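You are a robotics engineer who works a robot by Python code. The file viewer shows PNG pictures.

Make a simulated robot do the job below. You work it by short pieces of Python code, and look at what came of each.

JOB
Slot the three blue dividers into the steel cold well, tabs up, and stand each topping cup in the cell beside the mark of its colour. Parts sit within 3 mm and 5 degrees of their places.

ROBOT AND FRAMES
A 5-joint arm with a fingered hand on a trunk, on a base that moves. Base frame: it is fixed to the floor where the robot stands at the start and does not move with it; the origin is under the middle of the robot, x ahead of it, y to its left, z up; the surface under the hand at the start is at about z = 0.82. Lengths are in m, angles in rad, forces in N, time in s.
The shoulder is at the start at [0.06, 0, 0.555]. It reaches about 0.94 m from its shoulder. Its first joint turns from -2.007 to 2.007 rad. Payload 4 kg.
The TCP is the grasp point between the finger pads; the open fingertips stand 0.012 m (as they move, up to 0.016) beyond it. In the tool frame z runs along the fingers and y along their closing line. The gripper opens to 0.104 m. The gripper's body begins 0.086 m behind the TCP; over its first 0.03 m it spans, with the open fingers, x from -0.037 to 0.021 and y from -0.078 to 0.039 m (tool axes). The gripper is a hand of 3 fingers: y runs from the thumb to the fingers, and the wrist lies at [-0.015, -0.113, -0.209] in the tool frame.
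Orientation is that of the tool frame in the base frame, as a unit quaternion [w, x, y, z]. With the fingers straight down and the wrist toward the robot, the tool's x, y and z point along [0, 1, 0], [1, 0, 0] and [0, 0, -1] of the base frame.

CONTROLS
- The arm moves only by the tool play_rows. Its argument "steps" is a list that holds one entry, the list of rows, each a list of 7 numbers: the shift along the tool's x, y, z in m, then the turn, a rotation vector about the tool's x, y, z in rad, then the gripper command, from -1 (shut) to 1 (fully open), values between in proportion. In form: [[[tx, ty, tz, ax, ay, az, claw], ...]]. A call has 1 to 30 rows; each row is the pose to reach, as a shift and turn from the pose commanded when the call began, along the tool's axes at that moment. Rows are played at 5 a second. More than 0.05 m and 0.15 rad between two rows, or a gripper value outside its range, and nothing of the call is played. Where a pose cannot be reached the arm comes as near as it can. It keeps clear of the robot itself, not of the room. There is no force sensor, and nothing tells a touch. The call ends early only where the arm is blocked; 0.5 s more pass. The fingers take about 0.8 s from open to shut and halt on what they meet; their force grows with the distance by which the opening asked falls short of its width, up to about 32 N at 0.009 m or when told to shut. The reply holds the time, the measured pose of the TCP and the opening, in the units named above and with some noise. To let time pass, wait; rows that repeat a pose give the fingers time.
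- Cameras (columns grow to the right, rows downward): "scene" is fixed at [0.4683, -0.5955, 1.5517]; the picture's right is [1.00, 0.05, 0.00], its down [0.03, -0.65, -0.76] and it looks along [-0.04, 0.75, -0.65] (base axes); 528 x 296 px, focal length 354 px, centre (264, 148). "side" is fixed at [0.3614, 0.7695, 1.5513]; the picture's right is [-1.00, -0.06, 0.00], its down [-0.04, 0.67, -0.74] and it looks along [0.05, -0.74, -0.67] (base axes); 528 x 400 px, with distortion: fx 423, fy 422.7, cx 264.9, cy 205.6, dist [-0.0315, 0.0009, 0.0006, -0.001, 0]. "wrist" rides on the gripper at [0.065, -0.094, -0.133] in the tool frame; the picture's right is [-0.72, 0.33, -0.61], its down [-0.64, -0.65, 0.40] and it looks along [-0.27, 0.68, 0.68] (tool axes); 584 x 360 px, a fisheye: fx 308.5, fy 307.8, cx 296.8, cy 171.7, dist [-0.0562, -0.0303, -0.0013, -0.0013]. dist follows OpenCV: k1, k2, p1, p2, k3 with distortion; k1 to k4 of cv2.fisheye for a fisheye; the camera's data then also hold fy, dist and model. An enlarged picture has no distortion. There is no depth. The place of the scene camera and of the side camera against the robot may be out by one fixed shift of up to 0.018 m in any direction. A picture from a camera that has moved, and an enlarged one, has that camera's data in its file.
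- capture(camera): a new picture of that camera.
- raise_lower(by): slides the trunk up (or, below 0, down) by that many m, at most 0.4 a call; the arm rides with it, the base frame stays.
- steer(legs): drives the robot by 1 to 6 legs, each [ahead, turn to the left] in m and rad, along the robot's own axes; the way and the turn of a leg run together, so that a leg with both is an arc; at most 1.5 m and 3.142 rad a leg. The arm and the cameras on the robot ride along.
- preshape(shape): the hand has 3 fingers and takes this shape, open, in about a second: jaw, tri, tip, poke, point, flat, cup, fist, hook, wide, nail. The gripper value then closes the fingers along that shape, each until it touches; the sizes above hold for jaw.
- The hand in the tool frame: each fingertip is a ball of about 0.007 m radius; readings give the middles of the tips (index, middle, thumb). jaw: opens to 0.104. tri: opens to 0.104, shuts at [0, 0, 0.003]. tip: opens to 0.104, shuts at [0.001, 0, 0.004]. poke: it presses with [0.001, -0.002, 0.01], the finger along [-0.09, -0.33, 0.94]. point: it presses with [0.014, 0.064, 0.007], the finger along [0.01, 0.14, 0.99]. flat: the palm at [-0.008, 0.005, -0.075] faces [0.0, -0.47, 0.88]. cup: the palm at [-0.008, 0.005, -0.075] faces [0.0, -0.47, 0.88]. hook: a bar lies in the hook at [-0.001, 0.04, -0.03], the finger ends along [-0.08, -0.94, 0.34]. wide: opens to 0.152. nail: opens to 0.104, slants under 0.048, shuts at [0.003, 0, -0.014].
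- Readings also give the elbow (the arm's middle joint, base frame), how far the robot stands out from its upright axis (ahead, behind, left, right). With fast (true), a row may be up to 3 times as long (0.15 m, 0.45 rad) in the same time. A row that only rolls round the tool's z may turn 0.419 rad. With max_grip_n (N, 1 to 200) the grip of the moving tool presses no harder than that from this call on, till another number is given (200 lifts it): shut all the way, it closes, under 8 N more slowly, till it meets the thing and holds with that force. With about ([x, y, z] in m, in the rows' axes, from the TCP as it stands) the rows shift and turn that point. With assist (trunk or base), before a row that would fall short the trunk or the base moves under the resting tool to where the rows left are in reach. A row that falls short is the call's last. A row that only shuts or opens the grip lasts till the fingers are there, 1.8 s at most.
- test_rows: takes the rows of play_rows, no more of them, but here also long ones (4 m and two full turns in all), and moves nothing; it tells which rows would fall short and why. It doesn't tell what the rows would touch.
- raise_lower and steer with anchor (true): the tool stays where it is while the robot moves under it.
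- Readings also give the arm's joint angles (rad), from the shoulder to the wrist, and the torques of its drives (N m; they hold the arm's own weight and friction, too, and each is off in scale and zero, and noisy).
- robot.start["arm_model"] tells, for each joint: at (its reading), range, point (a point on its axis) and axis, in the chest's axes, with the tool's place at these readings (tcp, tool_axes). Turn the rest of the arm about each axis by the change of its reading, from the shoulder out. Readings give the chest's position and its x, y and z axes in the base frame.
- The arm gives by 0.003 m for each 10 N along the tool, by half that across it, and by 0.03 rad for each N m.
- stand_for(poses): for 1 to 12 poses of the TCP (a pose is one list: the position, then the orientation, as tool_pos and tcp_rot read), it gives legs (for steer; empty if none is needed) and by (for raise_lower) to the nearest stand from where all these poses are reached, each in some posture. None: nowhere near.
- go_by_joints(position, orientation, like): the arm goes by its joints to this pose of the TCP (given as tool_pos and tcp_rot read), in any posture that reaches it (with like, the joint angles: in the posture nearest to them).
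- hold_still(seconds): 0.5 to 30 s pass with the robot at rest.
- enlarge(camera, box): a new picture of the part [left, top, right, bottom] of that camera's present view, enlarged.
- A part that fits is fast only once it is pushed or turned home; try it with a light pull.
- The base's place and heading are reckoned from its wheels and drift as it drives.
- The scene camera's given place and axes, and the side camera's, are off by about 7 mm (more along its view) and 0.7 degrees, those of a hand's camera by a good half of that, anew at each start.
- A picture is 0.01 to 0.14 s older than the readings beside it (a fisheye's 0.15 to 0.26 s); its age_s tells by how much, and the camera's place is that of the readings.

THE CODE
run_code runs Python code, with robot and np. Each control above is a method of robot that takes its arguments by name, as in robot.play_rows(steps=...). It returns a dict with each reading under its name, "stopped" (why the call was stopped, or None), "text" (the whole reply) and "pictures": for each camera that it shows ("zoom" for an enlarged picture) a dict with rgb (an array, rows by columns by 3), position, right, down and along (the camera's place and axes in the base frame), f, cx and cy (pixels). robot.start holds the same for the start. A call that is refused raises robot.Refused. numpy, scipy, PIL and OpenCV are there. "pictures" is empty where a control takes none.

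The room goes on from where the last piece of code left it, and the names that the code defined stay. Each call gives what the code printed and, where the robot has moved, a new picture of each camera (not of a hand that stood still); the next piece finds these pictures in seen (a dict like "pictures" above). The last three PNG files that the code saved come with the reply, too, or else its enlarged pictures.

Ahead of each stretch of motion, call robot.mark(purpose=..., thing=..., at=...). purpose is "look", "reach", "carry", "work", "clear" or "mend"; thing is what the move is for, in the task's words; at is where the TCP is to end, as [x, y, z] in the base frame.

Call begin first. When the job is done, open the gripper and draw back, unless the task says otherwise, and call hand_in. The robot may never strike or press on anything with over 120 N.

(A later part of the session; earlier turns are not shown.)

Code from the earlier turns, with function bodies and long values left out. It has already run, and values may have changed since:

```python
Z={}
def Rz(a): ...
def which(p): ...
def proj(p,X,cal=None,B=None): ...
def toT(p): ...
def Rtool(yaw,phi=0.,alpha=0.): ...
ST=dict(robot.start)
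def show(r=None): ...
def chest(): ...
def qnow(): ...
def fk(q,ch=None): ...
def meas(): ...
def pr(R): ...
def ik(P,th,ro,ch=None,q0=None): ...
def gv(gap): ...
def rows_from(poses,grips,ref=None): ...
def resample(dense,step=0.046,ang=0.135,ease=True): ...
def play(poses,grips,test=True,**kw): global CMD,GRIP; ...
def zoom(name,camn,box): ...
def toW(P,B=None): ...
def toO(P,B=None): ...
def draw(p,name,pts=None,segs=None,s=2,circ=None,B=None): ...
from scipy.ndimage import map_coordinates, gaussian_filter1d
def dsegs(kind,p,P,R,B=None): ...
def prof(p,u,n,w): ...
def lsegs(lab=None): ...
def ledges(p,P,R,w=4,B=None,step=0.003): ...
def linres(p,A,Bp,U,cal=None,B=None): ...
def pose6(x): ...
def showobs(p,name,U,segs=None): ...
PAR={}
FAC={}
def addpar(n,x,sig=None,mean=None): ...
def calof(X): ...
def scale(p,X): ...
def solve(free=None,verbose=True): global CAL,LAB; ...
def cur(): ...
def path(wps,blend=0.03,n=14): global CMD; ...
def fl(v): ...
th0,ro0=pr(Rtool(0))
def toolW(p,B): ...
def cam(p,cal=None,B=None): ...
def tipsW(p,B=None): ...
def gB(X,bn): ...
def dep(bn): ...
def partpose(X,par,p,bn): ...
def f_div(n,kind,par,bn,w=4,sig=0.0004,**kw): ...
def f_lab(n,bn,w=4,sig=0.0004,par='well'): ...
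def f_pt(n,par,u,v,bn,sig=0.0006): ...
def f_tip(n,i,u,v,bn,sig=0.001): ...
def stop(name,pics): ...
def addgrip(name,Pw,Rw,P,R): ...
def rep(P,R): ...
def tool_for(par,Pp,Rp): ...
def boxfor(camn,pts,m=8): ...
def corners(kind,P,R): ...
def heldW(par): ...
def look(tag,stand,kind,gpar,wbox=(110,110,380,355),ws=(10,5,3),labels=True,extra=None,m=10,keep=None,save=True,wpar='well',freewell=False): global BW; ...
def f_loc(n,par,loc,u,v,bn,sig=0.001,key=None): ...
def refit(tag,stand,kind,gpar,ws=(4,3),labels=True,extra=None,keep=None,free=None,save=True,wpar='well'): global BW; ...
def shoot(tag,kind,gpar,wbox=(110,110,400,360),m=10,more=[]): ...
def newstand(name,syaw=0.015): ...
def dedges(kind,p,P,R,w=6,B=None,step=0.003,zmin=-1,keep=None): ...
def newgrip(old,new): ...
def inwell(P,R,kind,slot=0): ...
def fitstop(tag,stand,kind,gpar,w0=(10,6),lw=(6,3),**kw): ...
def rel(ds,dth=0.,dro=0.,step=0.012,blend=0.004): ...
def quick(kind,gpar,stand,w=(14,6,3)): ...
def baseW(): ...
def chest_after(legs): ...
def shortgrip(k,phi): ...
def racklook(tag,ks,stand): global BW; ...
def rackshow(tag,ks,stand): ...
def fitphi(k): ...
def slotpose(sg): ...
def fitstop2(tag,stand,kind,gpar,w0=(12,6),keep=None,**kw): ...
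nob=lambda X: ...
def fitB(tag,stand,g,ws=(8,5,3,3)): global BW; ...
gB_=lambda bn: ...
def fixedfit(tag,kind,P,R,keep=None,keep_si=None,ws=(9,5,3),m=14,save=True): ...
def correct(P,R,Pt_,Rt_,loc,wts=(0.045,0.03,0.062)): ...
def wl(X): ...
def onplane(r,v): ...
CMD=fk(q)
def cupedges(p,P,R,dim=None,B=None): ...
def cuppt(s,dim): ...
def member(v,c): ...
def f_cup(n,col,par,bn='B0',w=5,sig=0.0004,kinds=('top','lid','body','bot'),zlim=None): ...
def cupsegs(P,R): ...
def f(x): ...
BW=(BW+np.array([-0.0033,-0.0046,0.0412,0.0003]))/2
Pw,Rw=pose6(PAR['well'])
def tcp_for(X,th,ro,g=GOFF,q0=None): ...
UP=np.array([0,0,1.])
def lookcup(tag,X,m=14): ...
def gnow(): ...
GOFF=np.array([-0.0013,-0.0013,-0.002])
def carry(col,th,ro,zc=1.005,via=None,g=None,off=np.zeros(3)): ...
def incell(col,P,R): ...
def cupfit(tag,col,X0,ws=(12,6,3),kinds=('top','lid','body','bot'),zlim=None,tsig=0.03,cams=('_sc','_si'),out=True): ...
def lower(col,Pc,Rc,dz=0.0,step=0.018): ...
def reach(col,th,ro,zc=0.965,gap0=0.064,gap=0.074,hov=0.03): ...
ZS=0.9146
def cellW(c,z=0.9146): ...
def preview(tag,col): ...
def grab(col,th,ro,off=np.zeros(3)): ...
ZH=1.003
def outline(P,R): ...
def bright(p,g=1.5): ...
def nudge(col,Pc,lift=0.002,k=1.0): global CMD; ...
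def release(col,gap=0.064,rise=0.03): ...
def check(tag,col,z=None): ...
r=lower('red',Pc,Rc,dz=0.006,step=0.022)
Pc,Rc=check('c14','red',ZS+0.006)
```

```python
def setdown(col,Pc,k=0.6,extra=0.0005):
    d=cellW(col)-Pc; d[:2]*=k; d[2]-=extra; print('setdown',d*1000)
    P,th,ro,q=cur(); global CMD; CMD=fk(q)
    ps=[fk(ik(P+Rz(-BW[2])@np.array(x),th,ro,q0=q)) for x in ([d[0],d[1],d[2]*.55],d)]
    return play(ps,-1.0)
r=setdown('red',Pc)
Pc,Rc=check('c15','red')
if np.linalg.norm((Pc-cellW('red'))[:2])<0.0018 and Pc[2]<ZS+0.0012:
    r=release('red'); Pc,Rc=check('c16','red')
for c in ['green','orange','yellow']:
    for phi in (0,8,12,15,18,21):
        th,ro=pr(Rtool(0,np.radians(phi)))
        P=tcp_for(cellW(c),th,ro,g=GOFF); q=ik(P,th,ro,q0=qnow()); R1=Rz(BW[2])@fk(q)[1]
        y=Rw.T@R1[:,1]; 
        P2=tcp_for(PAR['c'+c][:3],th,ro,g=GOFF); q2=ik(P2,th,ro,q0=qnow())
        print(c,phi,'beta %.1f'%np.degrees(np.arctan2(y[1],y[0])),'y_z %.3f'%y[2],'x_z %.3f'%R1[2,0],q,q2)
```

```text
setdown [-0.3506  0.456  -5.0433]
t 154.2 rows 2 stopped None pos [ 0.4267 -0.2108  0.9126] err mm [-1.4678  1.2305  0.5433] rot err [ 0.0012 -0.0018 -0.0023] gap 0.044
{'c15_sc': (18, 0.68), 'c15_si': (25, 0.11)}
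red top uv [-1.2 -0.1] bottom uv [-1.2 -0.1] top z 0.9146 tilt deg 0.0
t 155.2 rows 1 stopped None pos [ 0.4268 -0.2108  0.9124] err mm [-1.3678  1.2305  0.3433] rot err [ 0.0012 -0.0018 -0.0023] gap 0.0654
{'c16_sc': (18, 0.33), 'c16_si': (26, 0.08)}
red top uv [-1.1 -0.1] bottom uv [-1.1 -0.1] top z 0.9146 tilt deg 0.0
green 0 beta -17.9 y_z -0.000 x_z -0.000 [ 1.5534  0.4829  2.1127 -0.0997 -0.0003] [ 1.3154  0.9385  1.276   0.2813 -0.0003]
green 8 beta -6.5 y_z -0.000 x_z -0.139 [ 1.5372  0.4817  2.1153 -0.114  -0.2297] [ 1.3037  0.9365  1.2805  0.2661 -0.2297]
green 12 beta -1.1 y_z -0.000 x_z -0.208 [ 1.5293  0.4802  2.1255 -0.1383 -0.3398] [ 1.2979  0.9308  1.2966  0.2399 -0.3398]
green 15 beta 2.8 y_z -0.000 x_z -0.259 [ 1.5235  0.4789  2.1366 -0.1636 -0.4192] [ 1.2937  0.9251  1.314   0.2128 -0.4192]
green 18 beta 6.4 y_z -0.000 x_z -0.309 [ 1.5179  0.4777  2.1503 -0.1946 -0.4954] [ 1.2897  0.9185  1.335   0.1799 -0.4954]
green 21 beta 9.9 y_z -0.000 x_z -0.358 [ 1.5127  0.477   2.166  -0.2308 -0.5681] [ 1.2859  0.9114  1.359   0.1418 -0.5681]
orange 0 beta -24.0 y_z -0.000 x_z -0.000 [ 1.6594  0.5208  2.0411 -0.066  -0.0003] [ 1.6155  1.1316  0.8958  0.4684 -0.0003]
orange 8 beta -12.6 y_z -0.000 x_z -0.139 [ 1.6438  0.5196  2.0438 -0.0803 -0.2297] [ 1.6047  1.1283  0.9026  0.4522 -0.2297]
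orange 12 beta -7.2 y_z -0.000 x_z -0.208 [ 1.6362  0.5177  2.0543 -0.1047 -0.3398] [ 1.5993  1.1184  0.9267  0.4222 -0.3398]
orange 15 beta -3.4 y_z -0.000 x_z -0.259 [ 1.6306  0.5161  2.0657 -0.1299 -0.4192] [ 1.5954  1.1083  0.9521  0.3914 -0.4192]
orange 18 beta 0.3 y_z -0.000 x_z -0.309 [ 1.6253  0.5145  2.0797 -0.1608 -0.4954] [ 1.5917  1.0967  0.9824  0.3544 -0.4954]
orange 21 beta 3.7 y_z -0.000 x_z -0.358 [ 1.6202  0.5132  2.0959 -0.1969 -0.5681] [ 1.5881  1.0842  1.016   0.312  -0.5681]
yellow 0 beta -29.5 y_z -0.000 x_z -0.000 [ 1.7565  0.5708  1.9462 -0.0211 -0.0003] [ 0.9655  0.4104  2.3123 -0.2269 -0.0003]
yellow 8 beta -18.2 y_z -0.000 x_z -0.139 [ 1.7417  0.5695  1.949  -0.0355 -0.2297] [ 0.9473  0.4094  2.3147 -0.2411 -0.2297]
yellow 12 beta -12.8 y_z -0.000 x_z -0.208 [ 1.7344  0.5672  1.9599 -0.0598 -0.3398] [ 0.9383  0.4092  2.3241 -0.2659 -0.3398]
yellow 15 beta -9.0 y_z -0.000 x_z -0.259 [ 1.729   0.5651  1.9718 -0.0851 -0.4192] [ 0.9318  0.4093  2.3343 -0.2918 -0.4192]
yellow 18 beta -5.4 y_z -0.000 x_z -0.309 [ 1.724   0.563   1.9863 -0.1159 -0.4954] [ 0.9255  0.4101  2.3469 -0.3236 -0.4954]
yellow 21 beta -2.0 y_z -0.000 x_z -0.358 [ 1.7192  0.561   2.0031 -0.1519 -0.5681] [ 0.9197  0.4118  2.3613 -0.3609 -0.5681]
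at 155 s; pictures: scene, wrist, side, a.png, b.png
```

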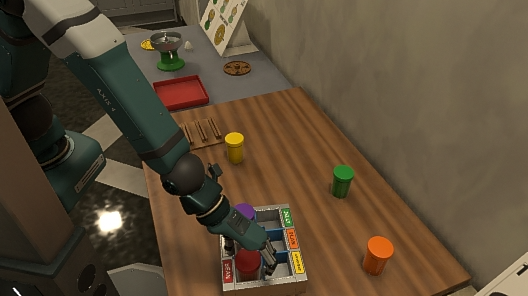

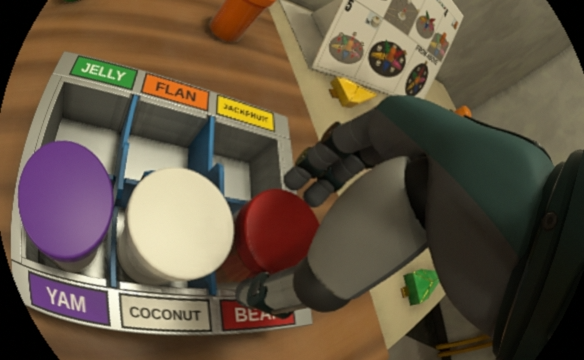

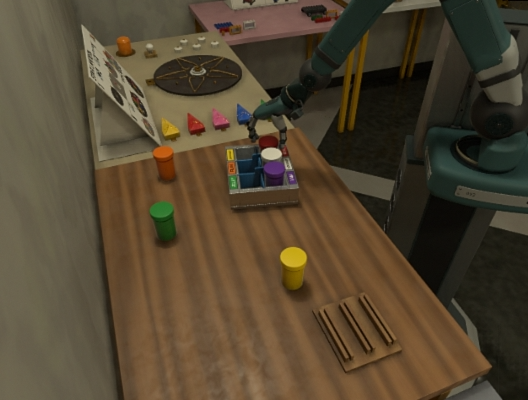

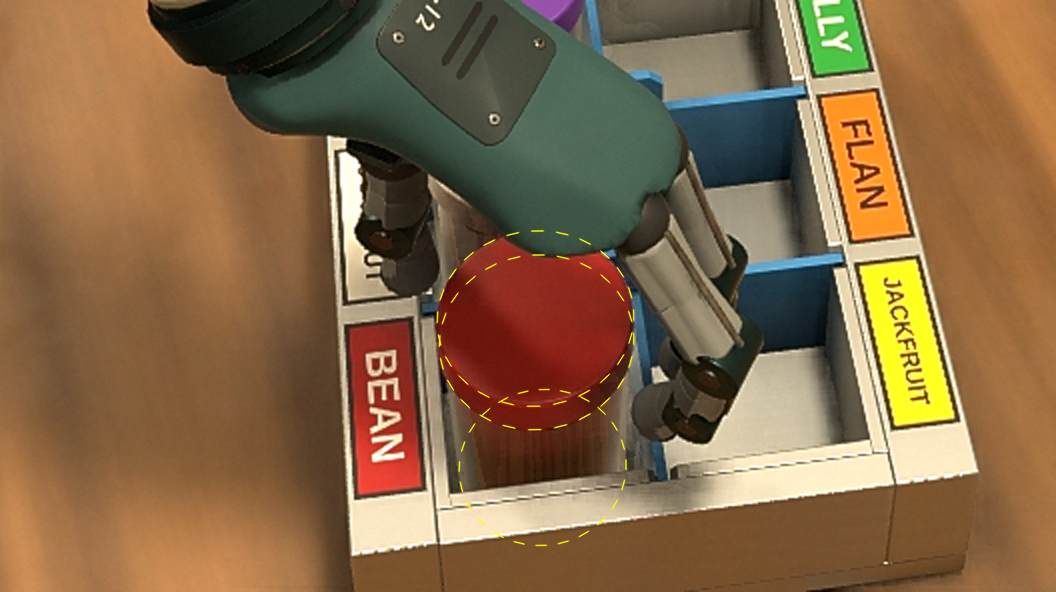

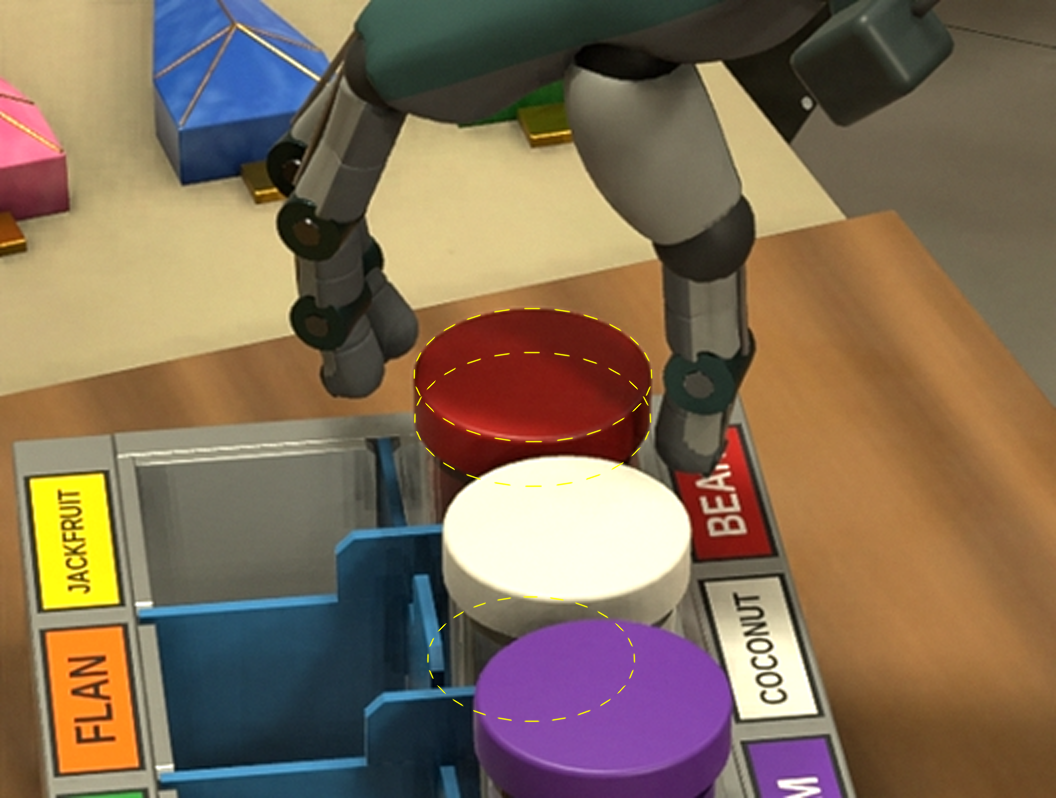

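```python
PLACED=dict(purple=(0,0.5),white=(-0.8,-0.1),red=(-1.1,-0.1))
def lidW(c): 
    o=PLACED.get(c,(0,0)); return cellW(c)+Rw@np.array([o[0],o[1],0])/1000
def tipsat(gap):
    h=gap/2+0.007; return np.array([[0.006,h,0.004],[-0.011,h,0.004],[0,-h-0.0008,0.003]])
def clear(P,R,others,gap):
    t=tipsat(gap); out={}
    for o in others:
        L=lidW(o); best=1
        for i in range(3):
            for s in np.linspace(0,0.025,11):
                X=P+R@(t[i]+np.array([0,np.sign(t[i][1])*0.3*s,-s])); dr=np.linalg.norm((X-L)[:2])-0.027; dz=max(X[2]-L[2],0)
                best=min(best,(np.hypot(max(dr,0),dz) if dr>0 else dz+dr)-0.0085)
        out[o]=round(best*1000,1)
    return out
def goff(th,ro):
    "lid-top centre in the tool frame, so that the tips' middle is 6 mm under the lid's top"
    R=fk(ik(meas()[0],th,ro,q0=qnow()))[1]
    return np.array([-0.0013,-0.0013,0.0037])+R.T@UP*0.0057
oth=dict(green=['purple','white'],orange=['purple','white','red','green'],yellow=['white','red','orange'])
for c in ['green','orange','yellow']:
    for phi in (-8,-10,-12,-14,-16,-18,-20):
        th,ro=pr(Rtool(0,np.radians(phi))); g=goff(th,ro)
        P=tcp_for(cellW(c),th,ro,g=g); q=ik(P,th,ro,q0=qnow()); R1=Rz(BW[2])@fk(q)[1]
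        y=Rw.T@R1[:,1]; 
        P2=tcp_for(PAR['c'+c][:3],th,ro,g=g); q2=ik(P2,th,ro,q0=qnow())
        print(c,phi,'beta %.1f'%np.degrees(np.arctan2(y[1],y[0])),clear(toW(P),R1,oth[c],0.05),clear(toW(P),R1,oth[c],0.060),'tip depth',np.round((ZS-(toW(P)+tipsat(.047)@R1.T)[:,2])*1000,1))
    print(q,q2,toT(PAR['c'+c][:3]))
```

```text
green -8 beta -29.3 {'purple': np.float64(-0.4), 'white': np.float64(47.4)} {'purple': np.float64(-2.7), 'white': np.float64(48.2)} tip depth [5.  7.3 4.8]
green -10 beta -32.0 {'purple': np.float64(0.6), 'white': np.float64(48.6)} {'purple': np.float64(-1.4), 'white': np.float64(49.7)} tip depth [4.7 7.7 4.8]
green -12 beta -34.7 {'purple': np.float64(1.7), 'white': np.float64(49.8)} {'purple': np.float64(-0.1), 'white': np.float64(51.0)} tip depth [4.5 8.  4.7]
green -14 beta -37.2 {'purple': np.float64(2.8), 'white': np.float64(50.8)} {'purple': np.float64(1.2), 'white': np.float64(52.3)} tip depth [4.2 8.3 4.7]
green -16 beta -39.7 {'purple': np.float64(3.7), 'white': np.float64(50.1)} {'purple': np.float64(2.5), 'white': np.float64(52.8)} tip depth [4.  8.7 4.7]
green -18 beta -42.0 {'purple': np.float64(4.6), 'white': np.float64(48.1)} {'purple': np.float64(3.6), 'white': np.float64(50.8)} tip depth [3.7 9.  4.6]
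green -20 beta -44.3 {'purple': np.float64(5.4), 'white': np.float64(46.1)} {'purple': np.float64(4.7), 'white': np.float64(48.6)} tip depth [3.5 9.3 4.6]
[ 1.5881  0.4812  2.2023 -0.2638  0.5437] [1.3406 0.8999 1.4119 0.1078 0.5437] [ 0.6265 -0.203 ]
orange -8 beta -35.3 {'purple': np.float64(16.6), 'white': np.float64(3.5), 'red': np.float64(51.1), 'green': np.float64(12.4)} {'purple': np.float64(12.0), 'white': np.float64(1.8), 'red': np.float64(52.3), 'green': np.float64(12.3)} tip depth [5.  7.3 4.8]
orange -10 beta -38.0 {'purple': np.float64(16.3), 'white': np.float64(4.7), 'red': np.float64(52.1), 'green': np.float64(10.9)} {'purple': np.float64(11.6), 'white': np.float64(3.3), 'red': np.float64(53.8), 'green': np.float64(10.6)} tip depth [4.7 7.7 4.8]
orange -12 beta -40.7 {'purple': np.float64(16.0), 'white': np.float64(5.9), 'red': np.float64(50.3), 'green': np.float64(9.5)} {'purple': np.float64(11.2), 'white': np.float64(4.7), 'red': np.float64(52.9), 'green': np.float64(9.0)} tip depth [4.5 8.  4.7]
orange -14 beta -43.2 {'purple': np.float64(15.8), 'white': np.float64(6.9), 'red': np.float64(48.3), 'green': np.float64(8.2)} {'purple': np.float64(11.0), 'white': np.float64(6.1), 'red': np.float64(50.8), 'green': np.float64(7.4)} tip depth [4.2 8.3 4.7]
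orange -16 beta -45.7 {'purple': np.float64(15.6), 'white': np.float64(7.9), 'red': np.float64(46.3), 'green': np.float64(6.9)} {'purple': np.float64(10.9), 'white': np.float64(7.3), 'red': np.float64(48.7), 'green': np.float64(5.9)} tip depth [4.  8.7 4.7]
orange -18 beta -48.0 {'purple': np.float64(15.5), 'white': np.float64(8.8), 'red': np.float64(44.2), 'green': np.float64(5.7)} {'purple': np.float64(10.8), 'white': np.float64(8.4), 'red': np.float64(46.5), 'green': np.float64(4.4)} tip depth [3.7 9.  4.6]
orange -20 beta -50.3 {'purple': np.float64(15.4), 'white': np.float64(9.7), 'red': np.float64(42.0), 'green': np.float64(4.6)} {'purple': np.float64(10.7), 'white': np.float64(9.6), 'red': np.float64(44.2), 'green': np.float64(3.1)} tip depth [3.5 9.3 4.6]
[ 1.6928  0.5159  2.133  -0.2292  0.5437] [1.6389 1.0617 1.0879 0.2701 0.5437] [ 0.5814 -0.4282]
yellow -8 beta -40.9 {'white': np.float64(16.0), 'red': np.float64(6.8), 'orange': np.float64(9.4)} {'white': np.float64(11.2), 'red': np.float64(5.6), 'orange': np.float64(8.8)} tip depth [5.  7.3 4.8]
yellow -10 beta -43.6 {'white': np.float64(15.8), 'red': np.float64(8.0), 'orange': np.float64(8.0)} {'white': np.float64(11.1), 'red': np.float64(7.1), 'orange': np.float64(7.1)} tip depth [4.7 7.7 4.8]
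yellow -12 beta -46.2 {'white': np.float64(15.8), 'red': np.float64(9.1), 'orange': np.float64(6.6)} {'white': np.float64(11.0), 'red': np.float64(8.6), 'orange': np.float64(5.5)} tip depth [4.5 8.  4.7]
yellow -14 beta -48.7 {'white': np.float64(15.7), 'red': np.float64(10.2), 'orange': np.float64(5.3)} {'white': np.float64(11.0), 'red': np.float64(9.9), 'orange': np.float64(3.9)} tip depth [4.2 8.3 4.7]
yellow -16 beta -51.2 {'white': np.float64(15.7), 'red': np.float64(11.3), 'orange': np.float64(4.1)} {'white': np.float64(11.1), 'red': np.float64(11.1), 'orange': np.float64(2.5)} tip depth [4.  8.7 4.7]
yellow -18 beta -53.5 {'white': np.float64(15.8), 'red': np.float64(12.2), 'orange': np.float64(3.0)} {'white': np.float64(11.2), 'red': np.float64(12.3), 'orange': np.float64(1.1)} tip depth [3.7 9.  4.6]
yellow -20 beta -55.8 {'white': np.float64(15.8), 'red': np.float64(13.0), 'orange': np.float64(1.9)} {'white': np.float64(11.3), 'red': np.float64(13.4), 'orange': np.float64(-0.2)} tip depth [3.5 9.3 4.6]
[ 1.7884  0.5618  2.0413 -0.1835  0.5437] [ 1.0046  0.4226  2.3946 -0.3976  0.5437] [0.4013 0.0336]
at 155 s; pictures: none, as the robot has not moved
```

```python
LEAN=dict(green=-18,orange=-14,yellow=-10)
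th,ro=pr(Rtool(0,np.radians(LEAN['green']))); GOFF=goff(th,ro); print(th,ro,GOFF)
def reach(col,th,ro,zc=0.965,gap0=0.064,gap=0.074,hov=0.03):
    P,th1,ro1,q=cur(); Pg=tcp_for(PAR['c'+col][:3],th,ro,g=GOFF)
    robot.mark(purpose='reach',thing=col+' topping cup',at=fl(Pg))
    w=[(np.r_[P[:2],zc],th1,ro1),(np.r_[Pg[:2],zc],th,ro),(Pg+UP*hov,th,ro)]
    ps=resample(path(w,blend=[0.026,0.03]),step=0.046)
    gs=[gv(gap0) if (p[0][2]<P[2]+0.035 and i<3) else gv(gap) for i,p in enumerate(ps)]
    return play(ps,gs)
r=reach('green',th,ro)
preview('c17','green')
```

```text
2.43346289337306 0.4948036643484805 [ 0.0005 -0.0013 -0.0017]
t 158.0 rows 11 stopped None pos [0.6617 0.049  0.9304] err mm [-0.1656 -2.1563 -0.1828] rot err [ 0.0003  0.002  -0.0044] gap 0.0753
cup in tool [-0.0068 -0.0018  0.0273]
at 158 s; pictures: scene, wrist, side, a.png, b.png
```

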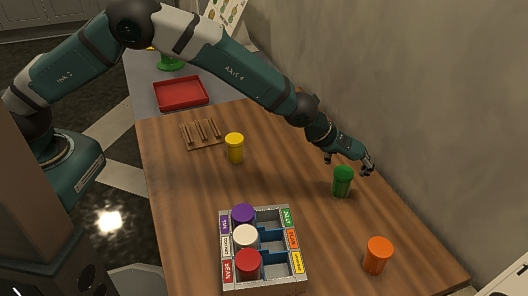

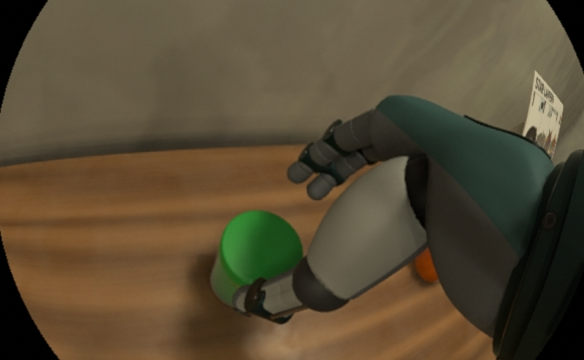

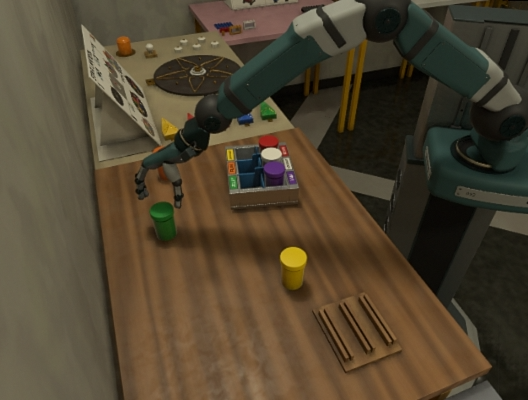

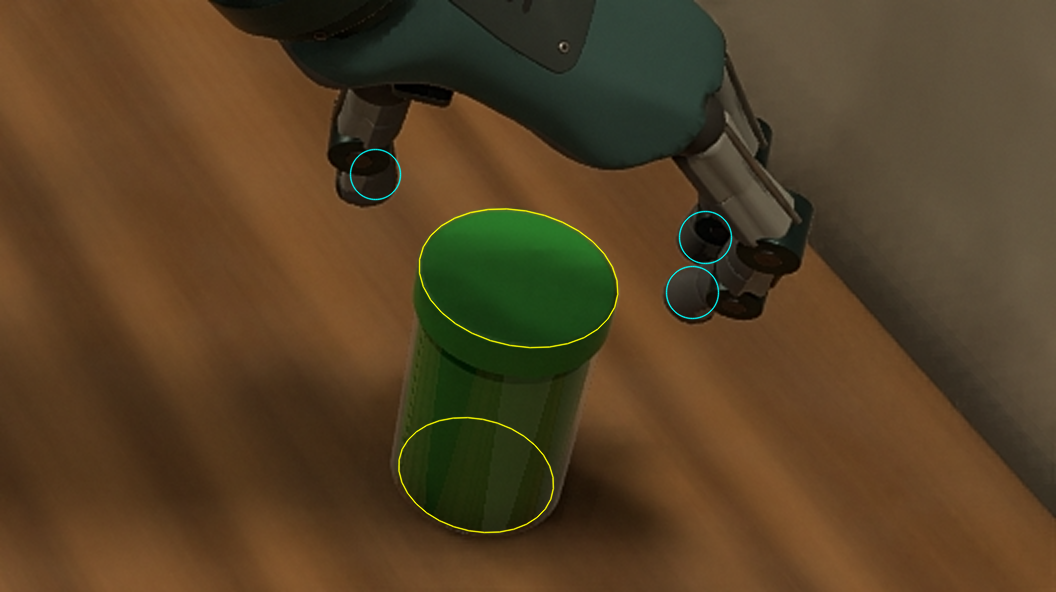

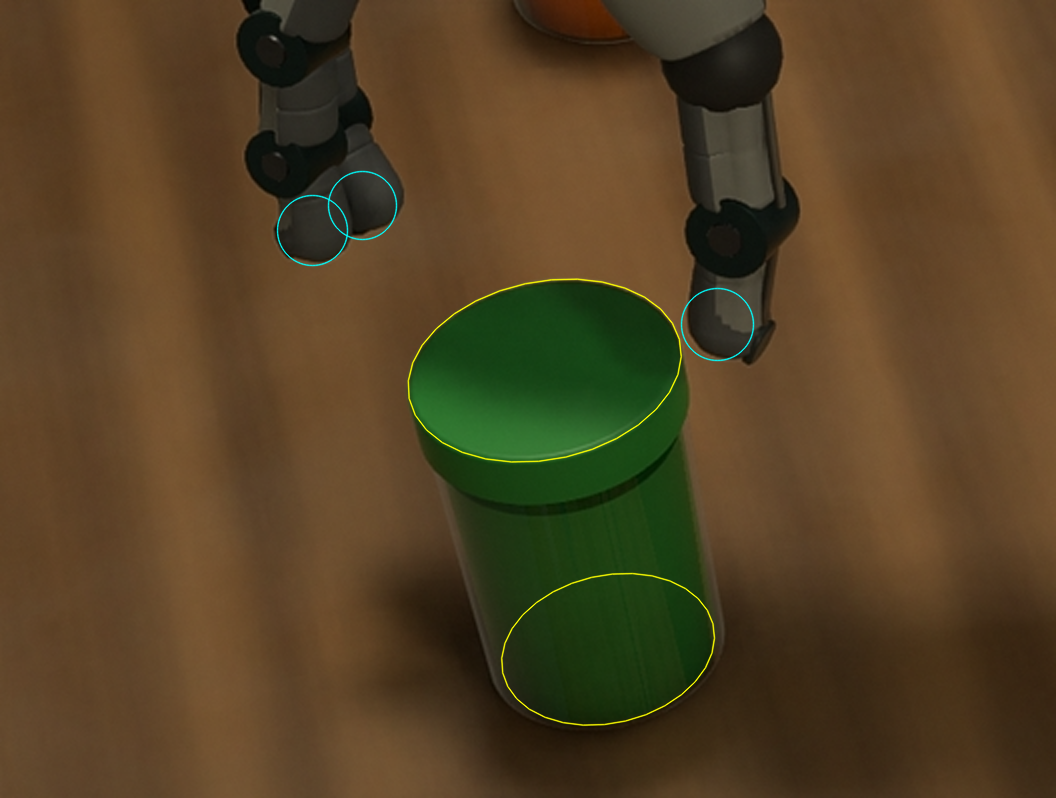

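```python
r=grab('green',th,ro,off=np.array([0.0005,0.001,0]))
preview('c18','green')
```

```text
t 159.0 rows 3 stopped None pos [0.6631 0.0532 0.9005] err mm [ 0.6947  1.0626 -0.0828] rot err [ 0.0035  0.0039 -0.0025] gap 0.0753
cup in tool [-0.0017 -0.0018 -0.0025]
t 160.9 rows 1 stopped None pos [0.6632 0.053  0.9005] err mm [ 0.7947  0.8626 -0.0828] rot err [ 0.0035  0.0039 -0.0025] gap 0.0452
[[ 0.0059  0.0279  0.0043]
 [-0.0112  0.0295  0.0039]
 [-0.0005 -0.033   0.0029]]
cup in tool [-0.0016 -0.002  -0.0025]
at 161 s; pictures: scene, wrist, side, a.png, b.png
```

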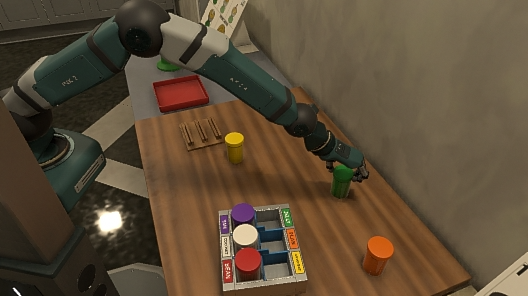

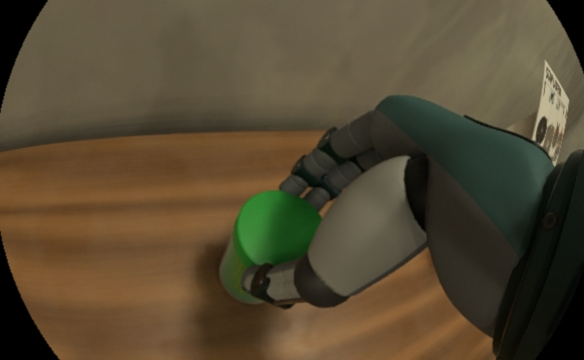

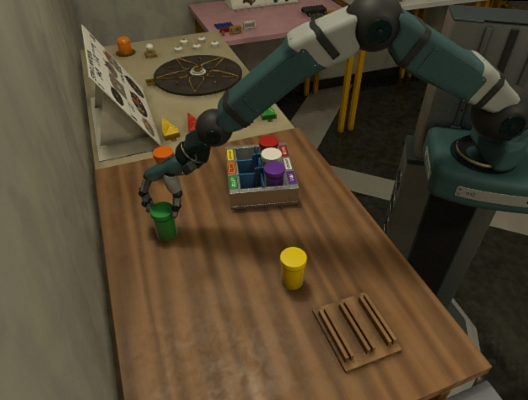

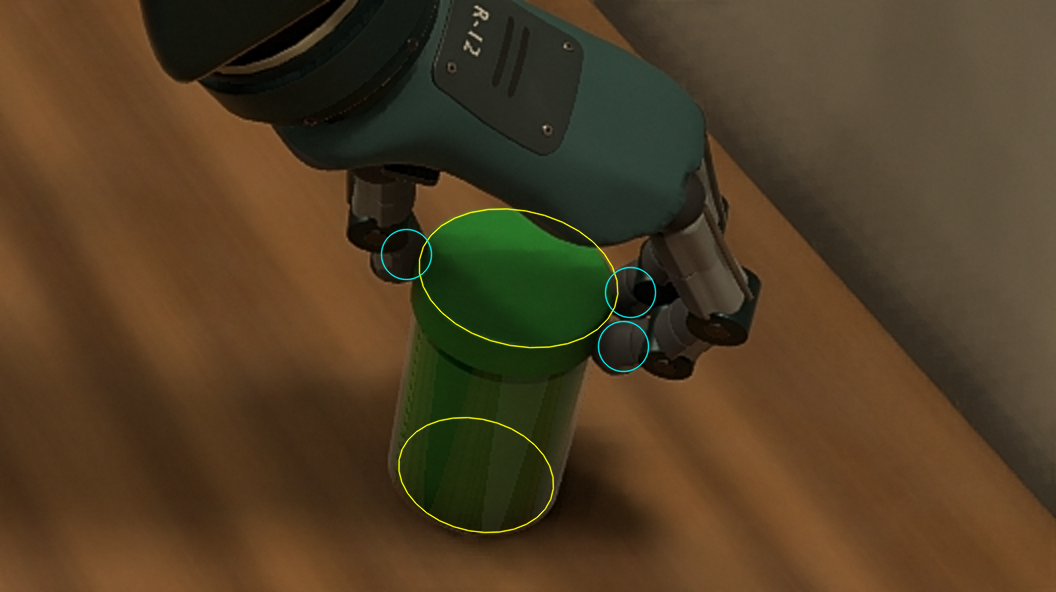

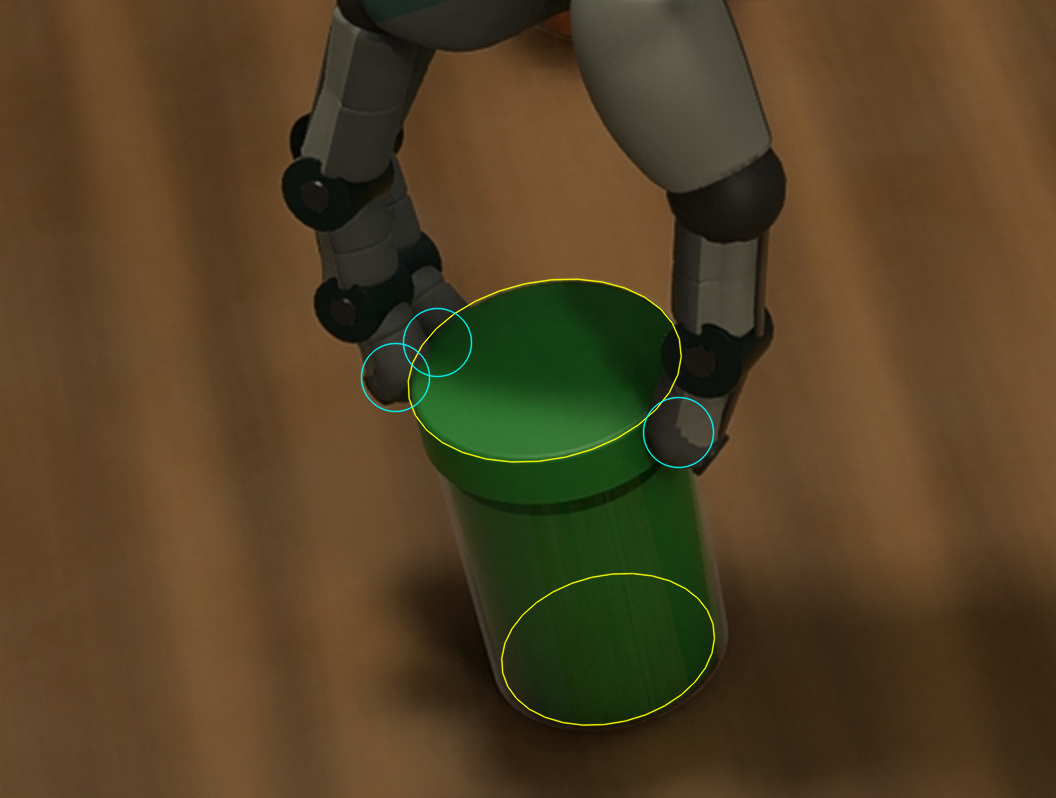

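```python
def gnow():
    t=np.array(ST['fingertips']); A=2*(t[1:,:2]-t[0,:2]); b=(t[1:,:2]**2).sum(1)-(t[0,:2]**2).sum(); c=np.linalg.solve(A,b)
    return np.array([GOFF[0],c[1],GOFF[2]])
def hover(tag,col):
    print(np.array(ST['fingertips']))
    lookcup(tag,cellW(col,ZH),6)
    Pm,Rm=meas(); X0=toW(Pm+Rm@gnow())
    Pa,Ra=cupfit(tag,col,X0,out=False); print('vs model',(Pa-X0)*1000)
    Pc,Rc=cupfit(tag,col,X0,kinds=('top',),tsig=0.002,ws=(9,5,2),out=False); print('vs model',(Pc-X0)*1000)
    for s,fn in (('_sc','a.png'),('_si','b.png')): draw(bright(Z[tag+s]),fn,segs=outline(Pc,Rc))
    return Pc,Rc
ZH=0.998
r=carry('green',th,ro,zc=1.012,off=np.array([0.001,0,0]))
Pc,Rc=hover('c19','green')
```

```text
t 163.4 rows 10 stopped None pos [ 0.4666 -0.0872  0.996 ] err mm [ 0.0854  0.2576 -0.1465] rot err [-0.003  -0.0004  0.0034] gap 0.0445
[[ 0.0059  0.0279  0.0043]
 [-0.0112  0.0295  0.0039]
 [-0.0014 -0.0337  0.0031]]
{'c19_sc': (26, 0.74), 'c19_si': (58, 0.54)}
green top uv [-1.  -0.5] bottom uv [-0.2 -0.7] top z 0.9979 tilt deg 0.6
vs model [-1.6737 -1.08    0.0718]
{'c19_sc': (4, 0.72), 'c19_si': (25, 0.26)}
green top uv [-0.7 -1.1] bottom uv [-0.6 -1.1] top z 0.9975 tilt deg 0.0
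vs model [-1.27   -1.6065 -0.358 ]
at 163 s; pictures: scene, wrist, side, a.png, b.png
```

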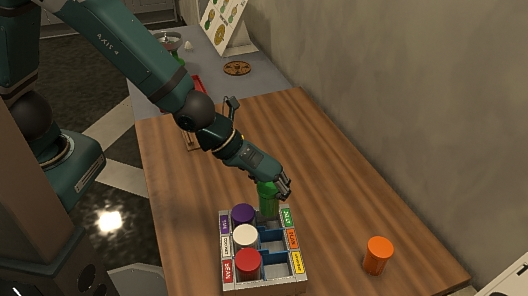

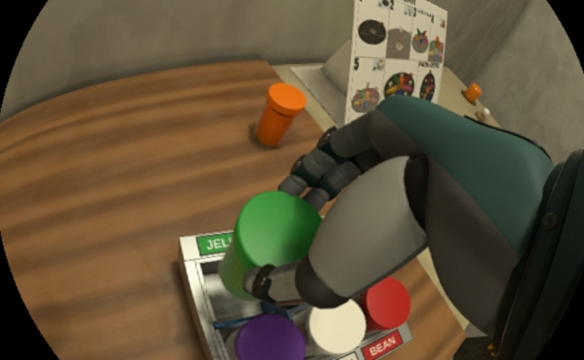

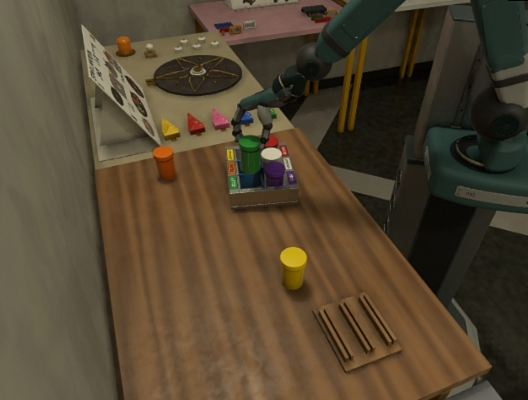

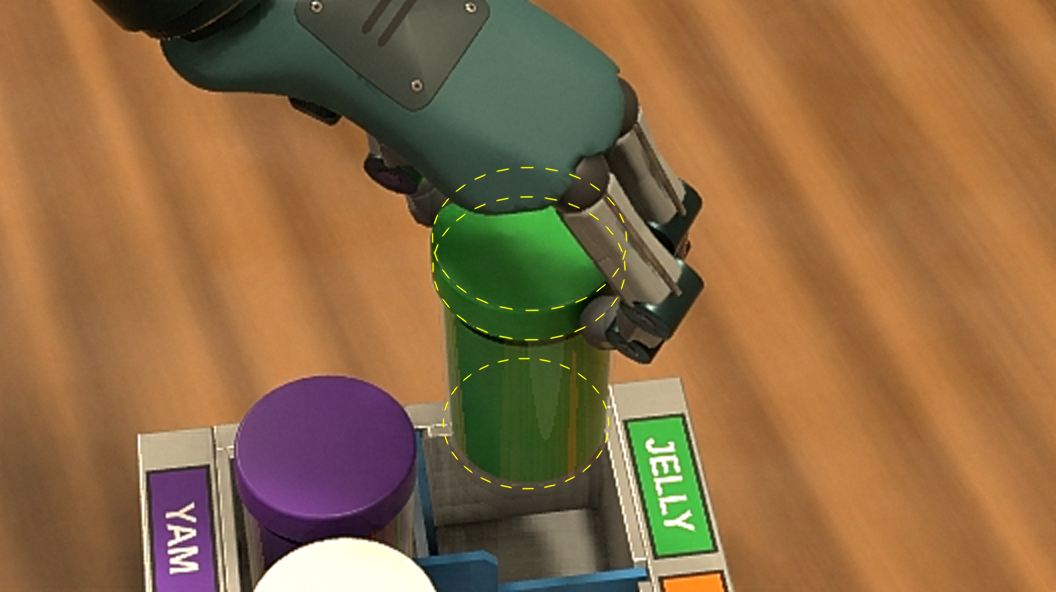

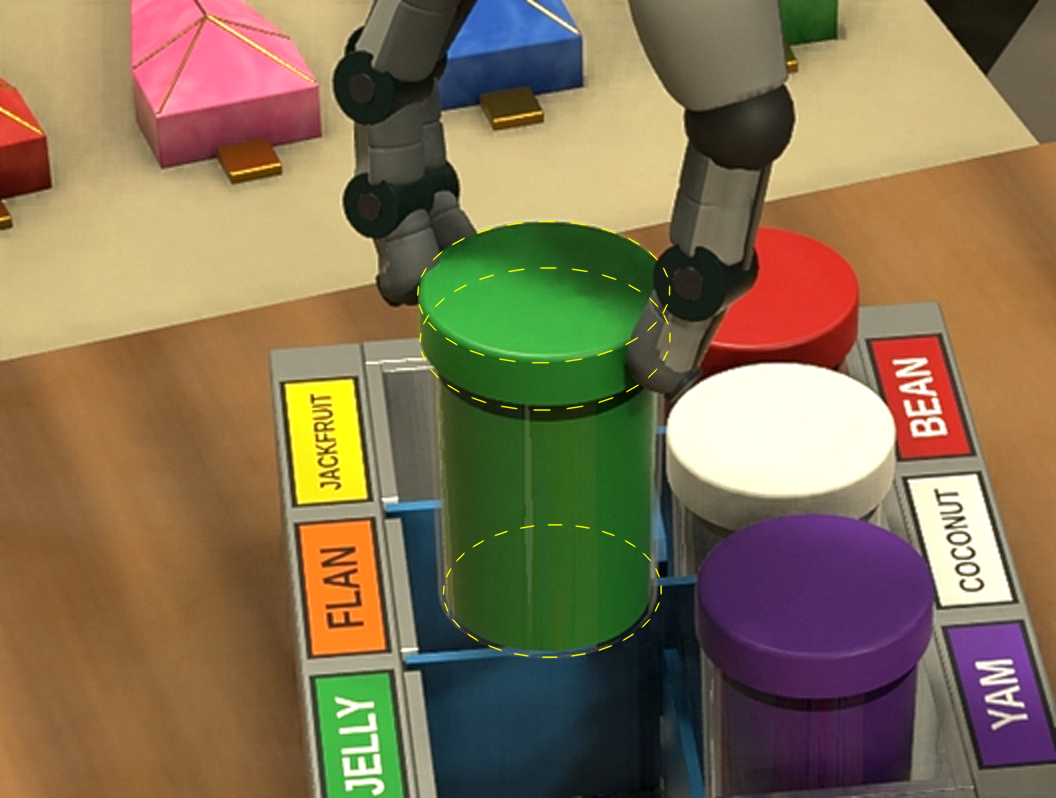

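```python
def f_ring(n,par,w=4,sig=0.0004):
    "near, lower edge of the lid: the step from the lid to the dark band under it"
    p=Z[n]; P,R=pose6(PAR[par]); B=gB(PAR,'B0'); o,_=cam(p,B=B); v=R.T@(o-P); a0=np.arctan2(v[1],v[0]); A=[];U=[]
    pt=lambda a:(np.array([np.cos(a)*0.0267,np.sin(a)*0.0267,-0.012]),np.array([-np.sin(a),np.cos(a),0]))
    for a in a0+np.radians(np.linspace(-55,55,23)):
        X,t=pt(a); uu=proj(p,P+np.array([X,X+t*0.001,X-UP*0.001])@R.T,B=B); d=uu[1]-uu[0]; nn=np.array([-d[1],d[0]])/np.linalg.norm(d)
        if nn@(uu[2]-uu[0])<0: nn=-nn
        ts,vv=prof(p,uu[0],nn,w)
        if ts is None: continue
        g=-gaussian_filter1d(np.log(vv.sum(1)+20),2,order=1); j=np.argmax(g)
        if j<3 or j>len(g)-4 or g[j]<0.012: continue
        ww=np.maximum(g[j-3:j+4]-0.5*g[j],0); A.append(a); U.append(uu[0]+(ts[j-3:j+4]*ww).sum()/ww.sum()*nn)
    if len(A)<5: FAC.pop((n,par+'r'),None); return []
    U=np.array(U); Q=np.array([pt(a) for a in A]); sc=scale(p,P)/sig
    def f(X):
        P,R=pose6(X[par]); return linres(p,P+Q[:,0]@R.T,P+(Q[:,0]+0.001*Q[:,1])@R.T,U,calof(X),gB(X,'B0'))*sc
    FAC[(n,par+'r')]=(f,[which(p),par]); return U
def lidfit(tag,col,X0,top=('_sc','_si'),ring=('_sc','_si'),ws=(8,5,3),out=True,par=None):
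    par=par or 'q'+tag+col; addpar(par,np.r_[X0,0,0,0],[.005]*3+[1e-4,.002,.002]); U={}
    for w in ws:
        for s in ('_sc','_si'):
            U[s]=list(f_cup(tag+s,col,par,'B0',w=w,kinds=('top',))) if s in top else []
            if s in ring: U[s]+=list(f_ring(tag+s,par,w=w))
        solve([par],verbose=False)
    P,R=pose6(PAR[par]); print({k:(len(f(PAR)),round(float(np.median(np.abs(f(PAR)))),2)) for k,(f,d) in FAC.items() if par in d}); incell(col,P,R)
    if out:
        for s,fn in zip(('_sc','_si'),'ab'): showobs(bright(Z[tag+s]),fn+'.png',U[s],outline(P,R))
    return P,R
lidfit('c16','red',cellW('red'),top=('_si',),ring=('_sc',),out=False)
lidfit('c5','purple',cellW('purple'),top=('_si',),ring=('_sc',),out=False)
lidfit('c5','purple',cellW('purple'),top=(),out=False,par='qq')
Pc,Rc=lidfit('c19','green',Pc,top=('_si',),out=False)
r=lower('green',Pc,Rc,dz=0.013,step=0.022)
lookcup('c20',cellW('green',ZS+0.02),6)
Pc,Rc=lidfit('c20','green',cellW('green',ZS+0.013),top=('_si',))
```

```text
{('c16_sc', 'qc16redr'): (8, 0.14), ('c16_si', 'qc16red'): (26, 0.09)}
red top uv [-1.  -0.1] bottom uv [-1.  -0.1] top z 0.9147 tilt deg 0.0
{('c5_sc', 'qc5purpler'): (19, 0.17), ('c5_si', 'qc5purple'): (26, 0.29)}
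purple top uv [-0.2  0.7] bottom uv [-0.1  0.6] top z 0.9147 tilt deg 0.0
{('c5_sc', 'qqr'): (20, 0.16), ('c5_si', 'qqr'): (21, 0.13)}
purple top uv [-0.3  0.7] bottom uv [-0.3  0.7] top z 0.9147 tilt deg 0.0
{('c19_sc', 'qc19greenr'): (17, 0.21), ('c19_si', 'qc19green'): (25, 0.83), ('c19_si', 'qc19greenr'): (21, 0.71)}
green top uv [-1.  -1.7] bottom uv [-0.9 -1.5] top z 0.9975 tilt deg 0.2
move [  0.6408   1.7502 -69.9079]
t 164.9 rows 5 stopped None pos [ 0.4677 -0.0859  0.927 ] err mm [ 0.3903 -0.4235  0.9079] rot err [ 0.0028 -0.0009 -0.0042] gap 0.0444
{('c20_sc', 'qc20greenr'): (17, 0.26), ('c20_si', 'qc20green'): (26, 0.76), ('c20_si', 'qc20greenr'): (20, 0.86)}
green top uv [-0.3 -0.8] bottom uv [-0.3 -0.5] top z 0.9283 tilt deg 0.2
at 165 s; pictures: scene, wrist, side, a.png, b.png
```

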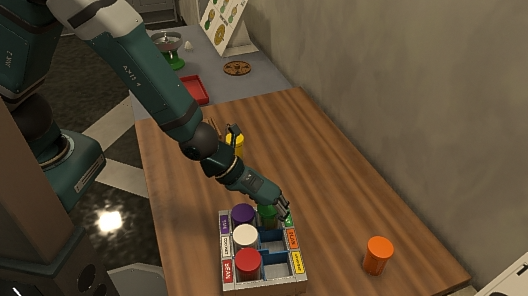

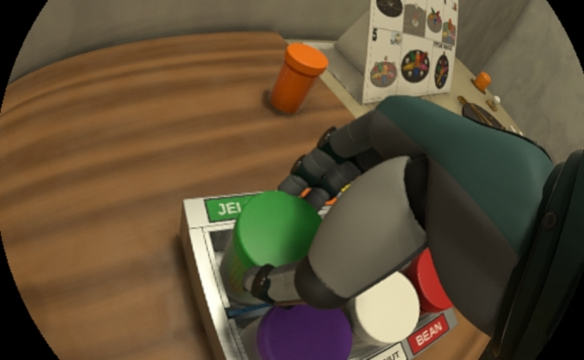

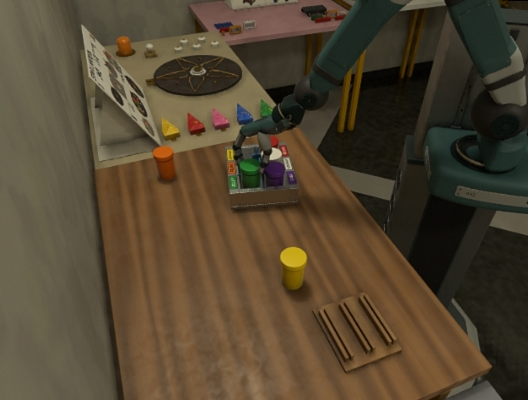

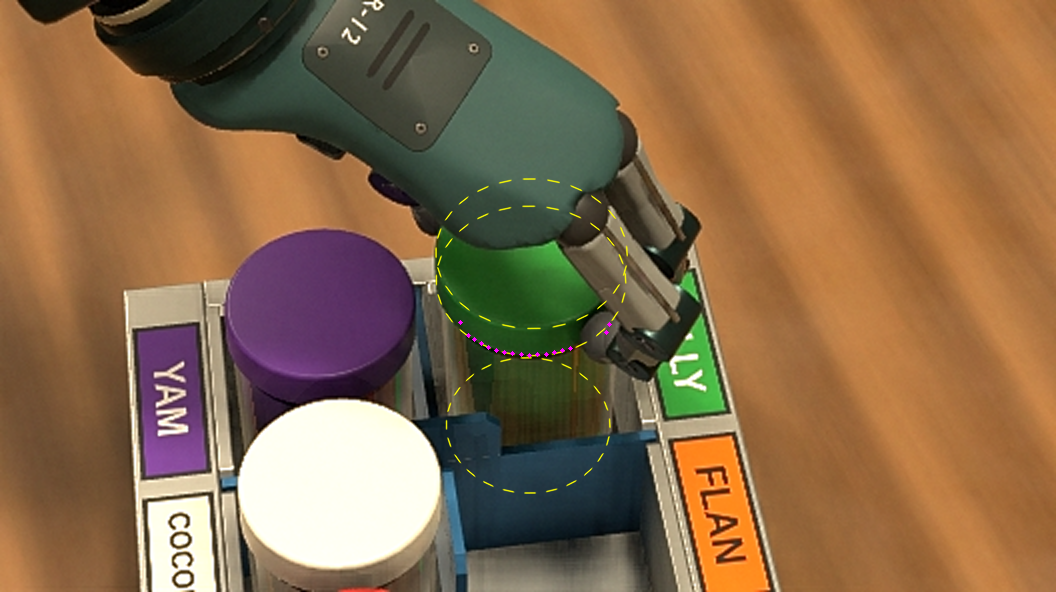

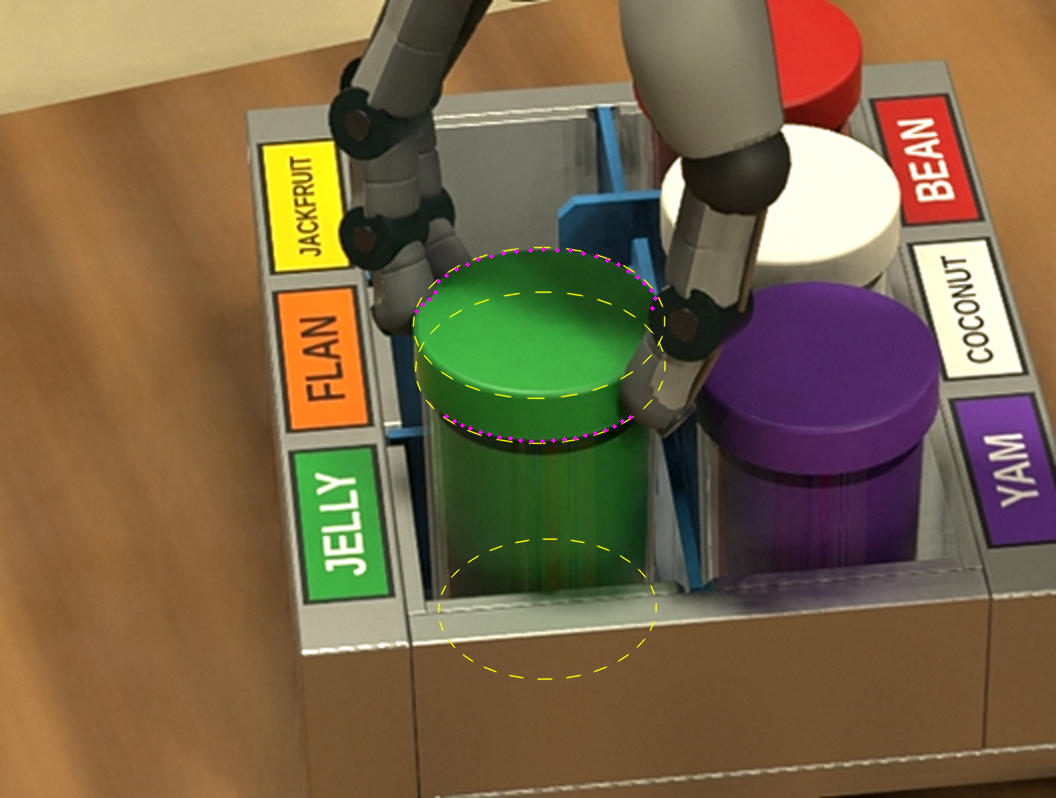

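```python
def setdown(col,Pc,k=0.6,extra=0.0003):
    d=cellW(col)-Pc; d[:2]*=k; d[2]-=extra; print('setdown',d*1000)
    P,th,ro,q=cur(); global CMD; CMD=fk(q)
    ps=[fk(ik(P+Rz(-BW[2])@np.array(x),th,ro,q0=q)) for x in ([d[0],d[1],d[2]*.45],[d[0],d[1],d[2]*.8],d)]
    return play(ps,-1.0)
def check2(tag,col,z=None,**kw):
    lookcup(tag,cellW(col,ZS+0.02),6); return lidfit(tag,col,cellW(col,z or ZS),top=('_si',),**kw)
r=setdown('green',Pc)
Pc,Rc=check2('c21','green')
if np.linalg.norm((Pc-cellW('green'))[:2])<0.0017 and Pc[2]<ZS+0.0012:
    r=release('green',gap=0.061); Pc,Rc=check2('c22','green')
    lidfit('c22','purple',cellW('purple'),out=False)
```

```text
setdown [  0.0969   0.4827 -14.0363]
t 165.9 rows 3 stopped None pos [ 0.4674 -0.0855  0.9137] err mm [-0.416  -0.0785  0.7363] rot err [ 0.0001 -0.0001 -0.0011] gap 0.045
{('c21_sc', 'qc21greenr'): (18, 0.14), ('c21_si', 'qc21green'): (26, 0.52), ('c21_si', 'qc21greenr'): (20, 0.58)}
green top uv [-0.2  0.1] bottom uv [-0.1  0.2] top z 0.9148 tilt deg 0.1
t 167.1 rows 1 stopped None pos [ 0.4676 -0.0861  0.9113] err mm [-0.216  -0.6785 -1.6637] rot err [ 0.0001 -0.0001 -0.0011] gap 0.0603
{('c22_sc', 'qc22greenr'): (15, 0.12), ('c22_si', 'qc22green'): (26, 0.47), ('c22_si', 'qc22greenr'): (21, 0.03)}
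green top uv [0.1 0.7] bottom uv [0.1 0.8] top z 0.9146 tilt deg 0.0
{('c22_sc', 'qc22purple'): (26, 0.17), ('c22_sc', 'qc22purpler'): (12, 0.47), ('c22_si', 'qc22purple'): (17, 0.27), ('c22_si', 'qc22purpler'): (19, 0.05)}
purple top uv [-0.2  0.7] bottom uv [-0.2  0.6] top z 0.9147 tilt deg 0.0
at 167 s; pictures: scene, wrist, side, a.png, b.png
```

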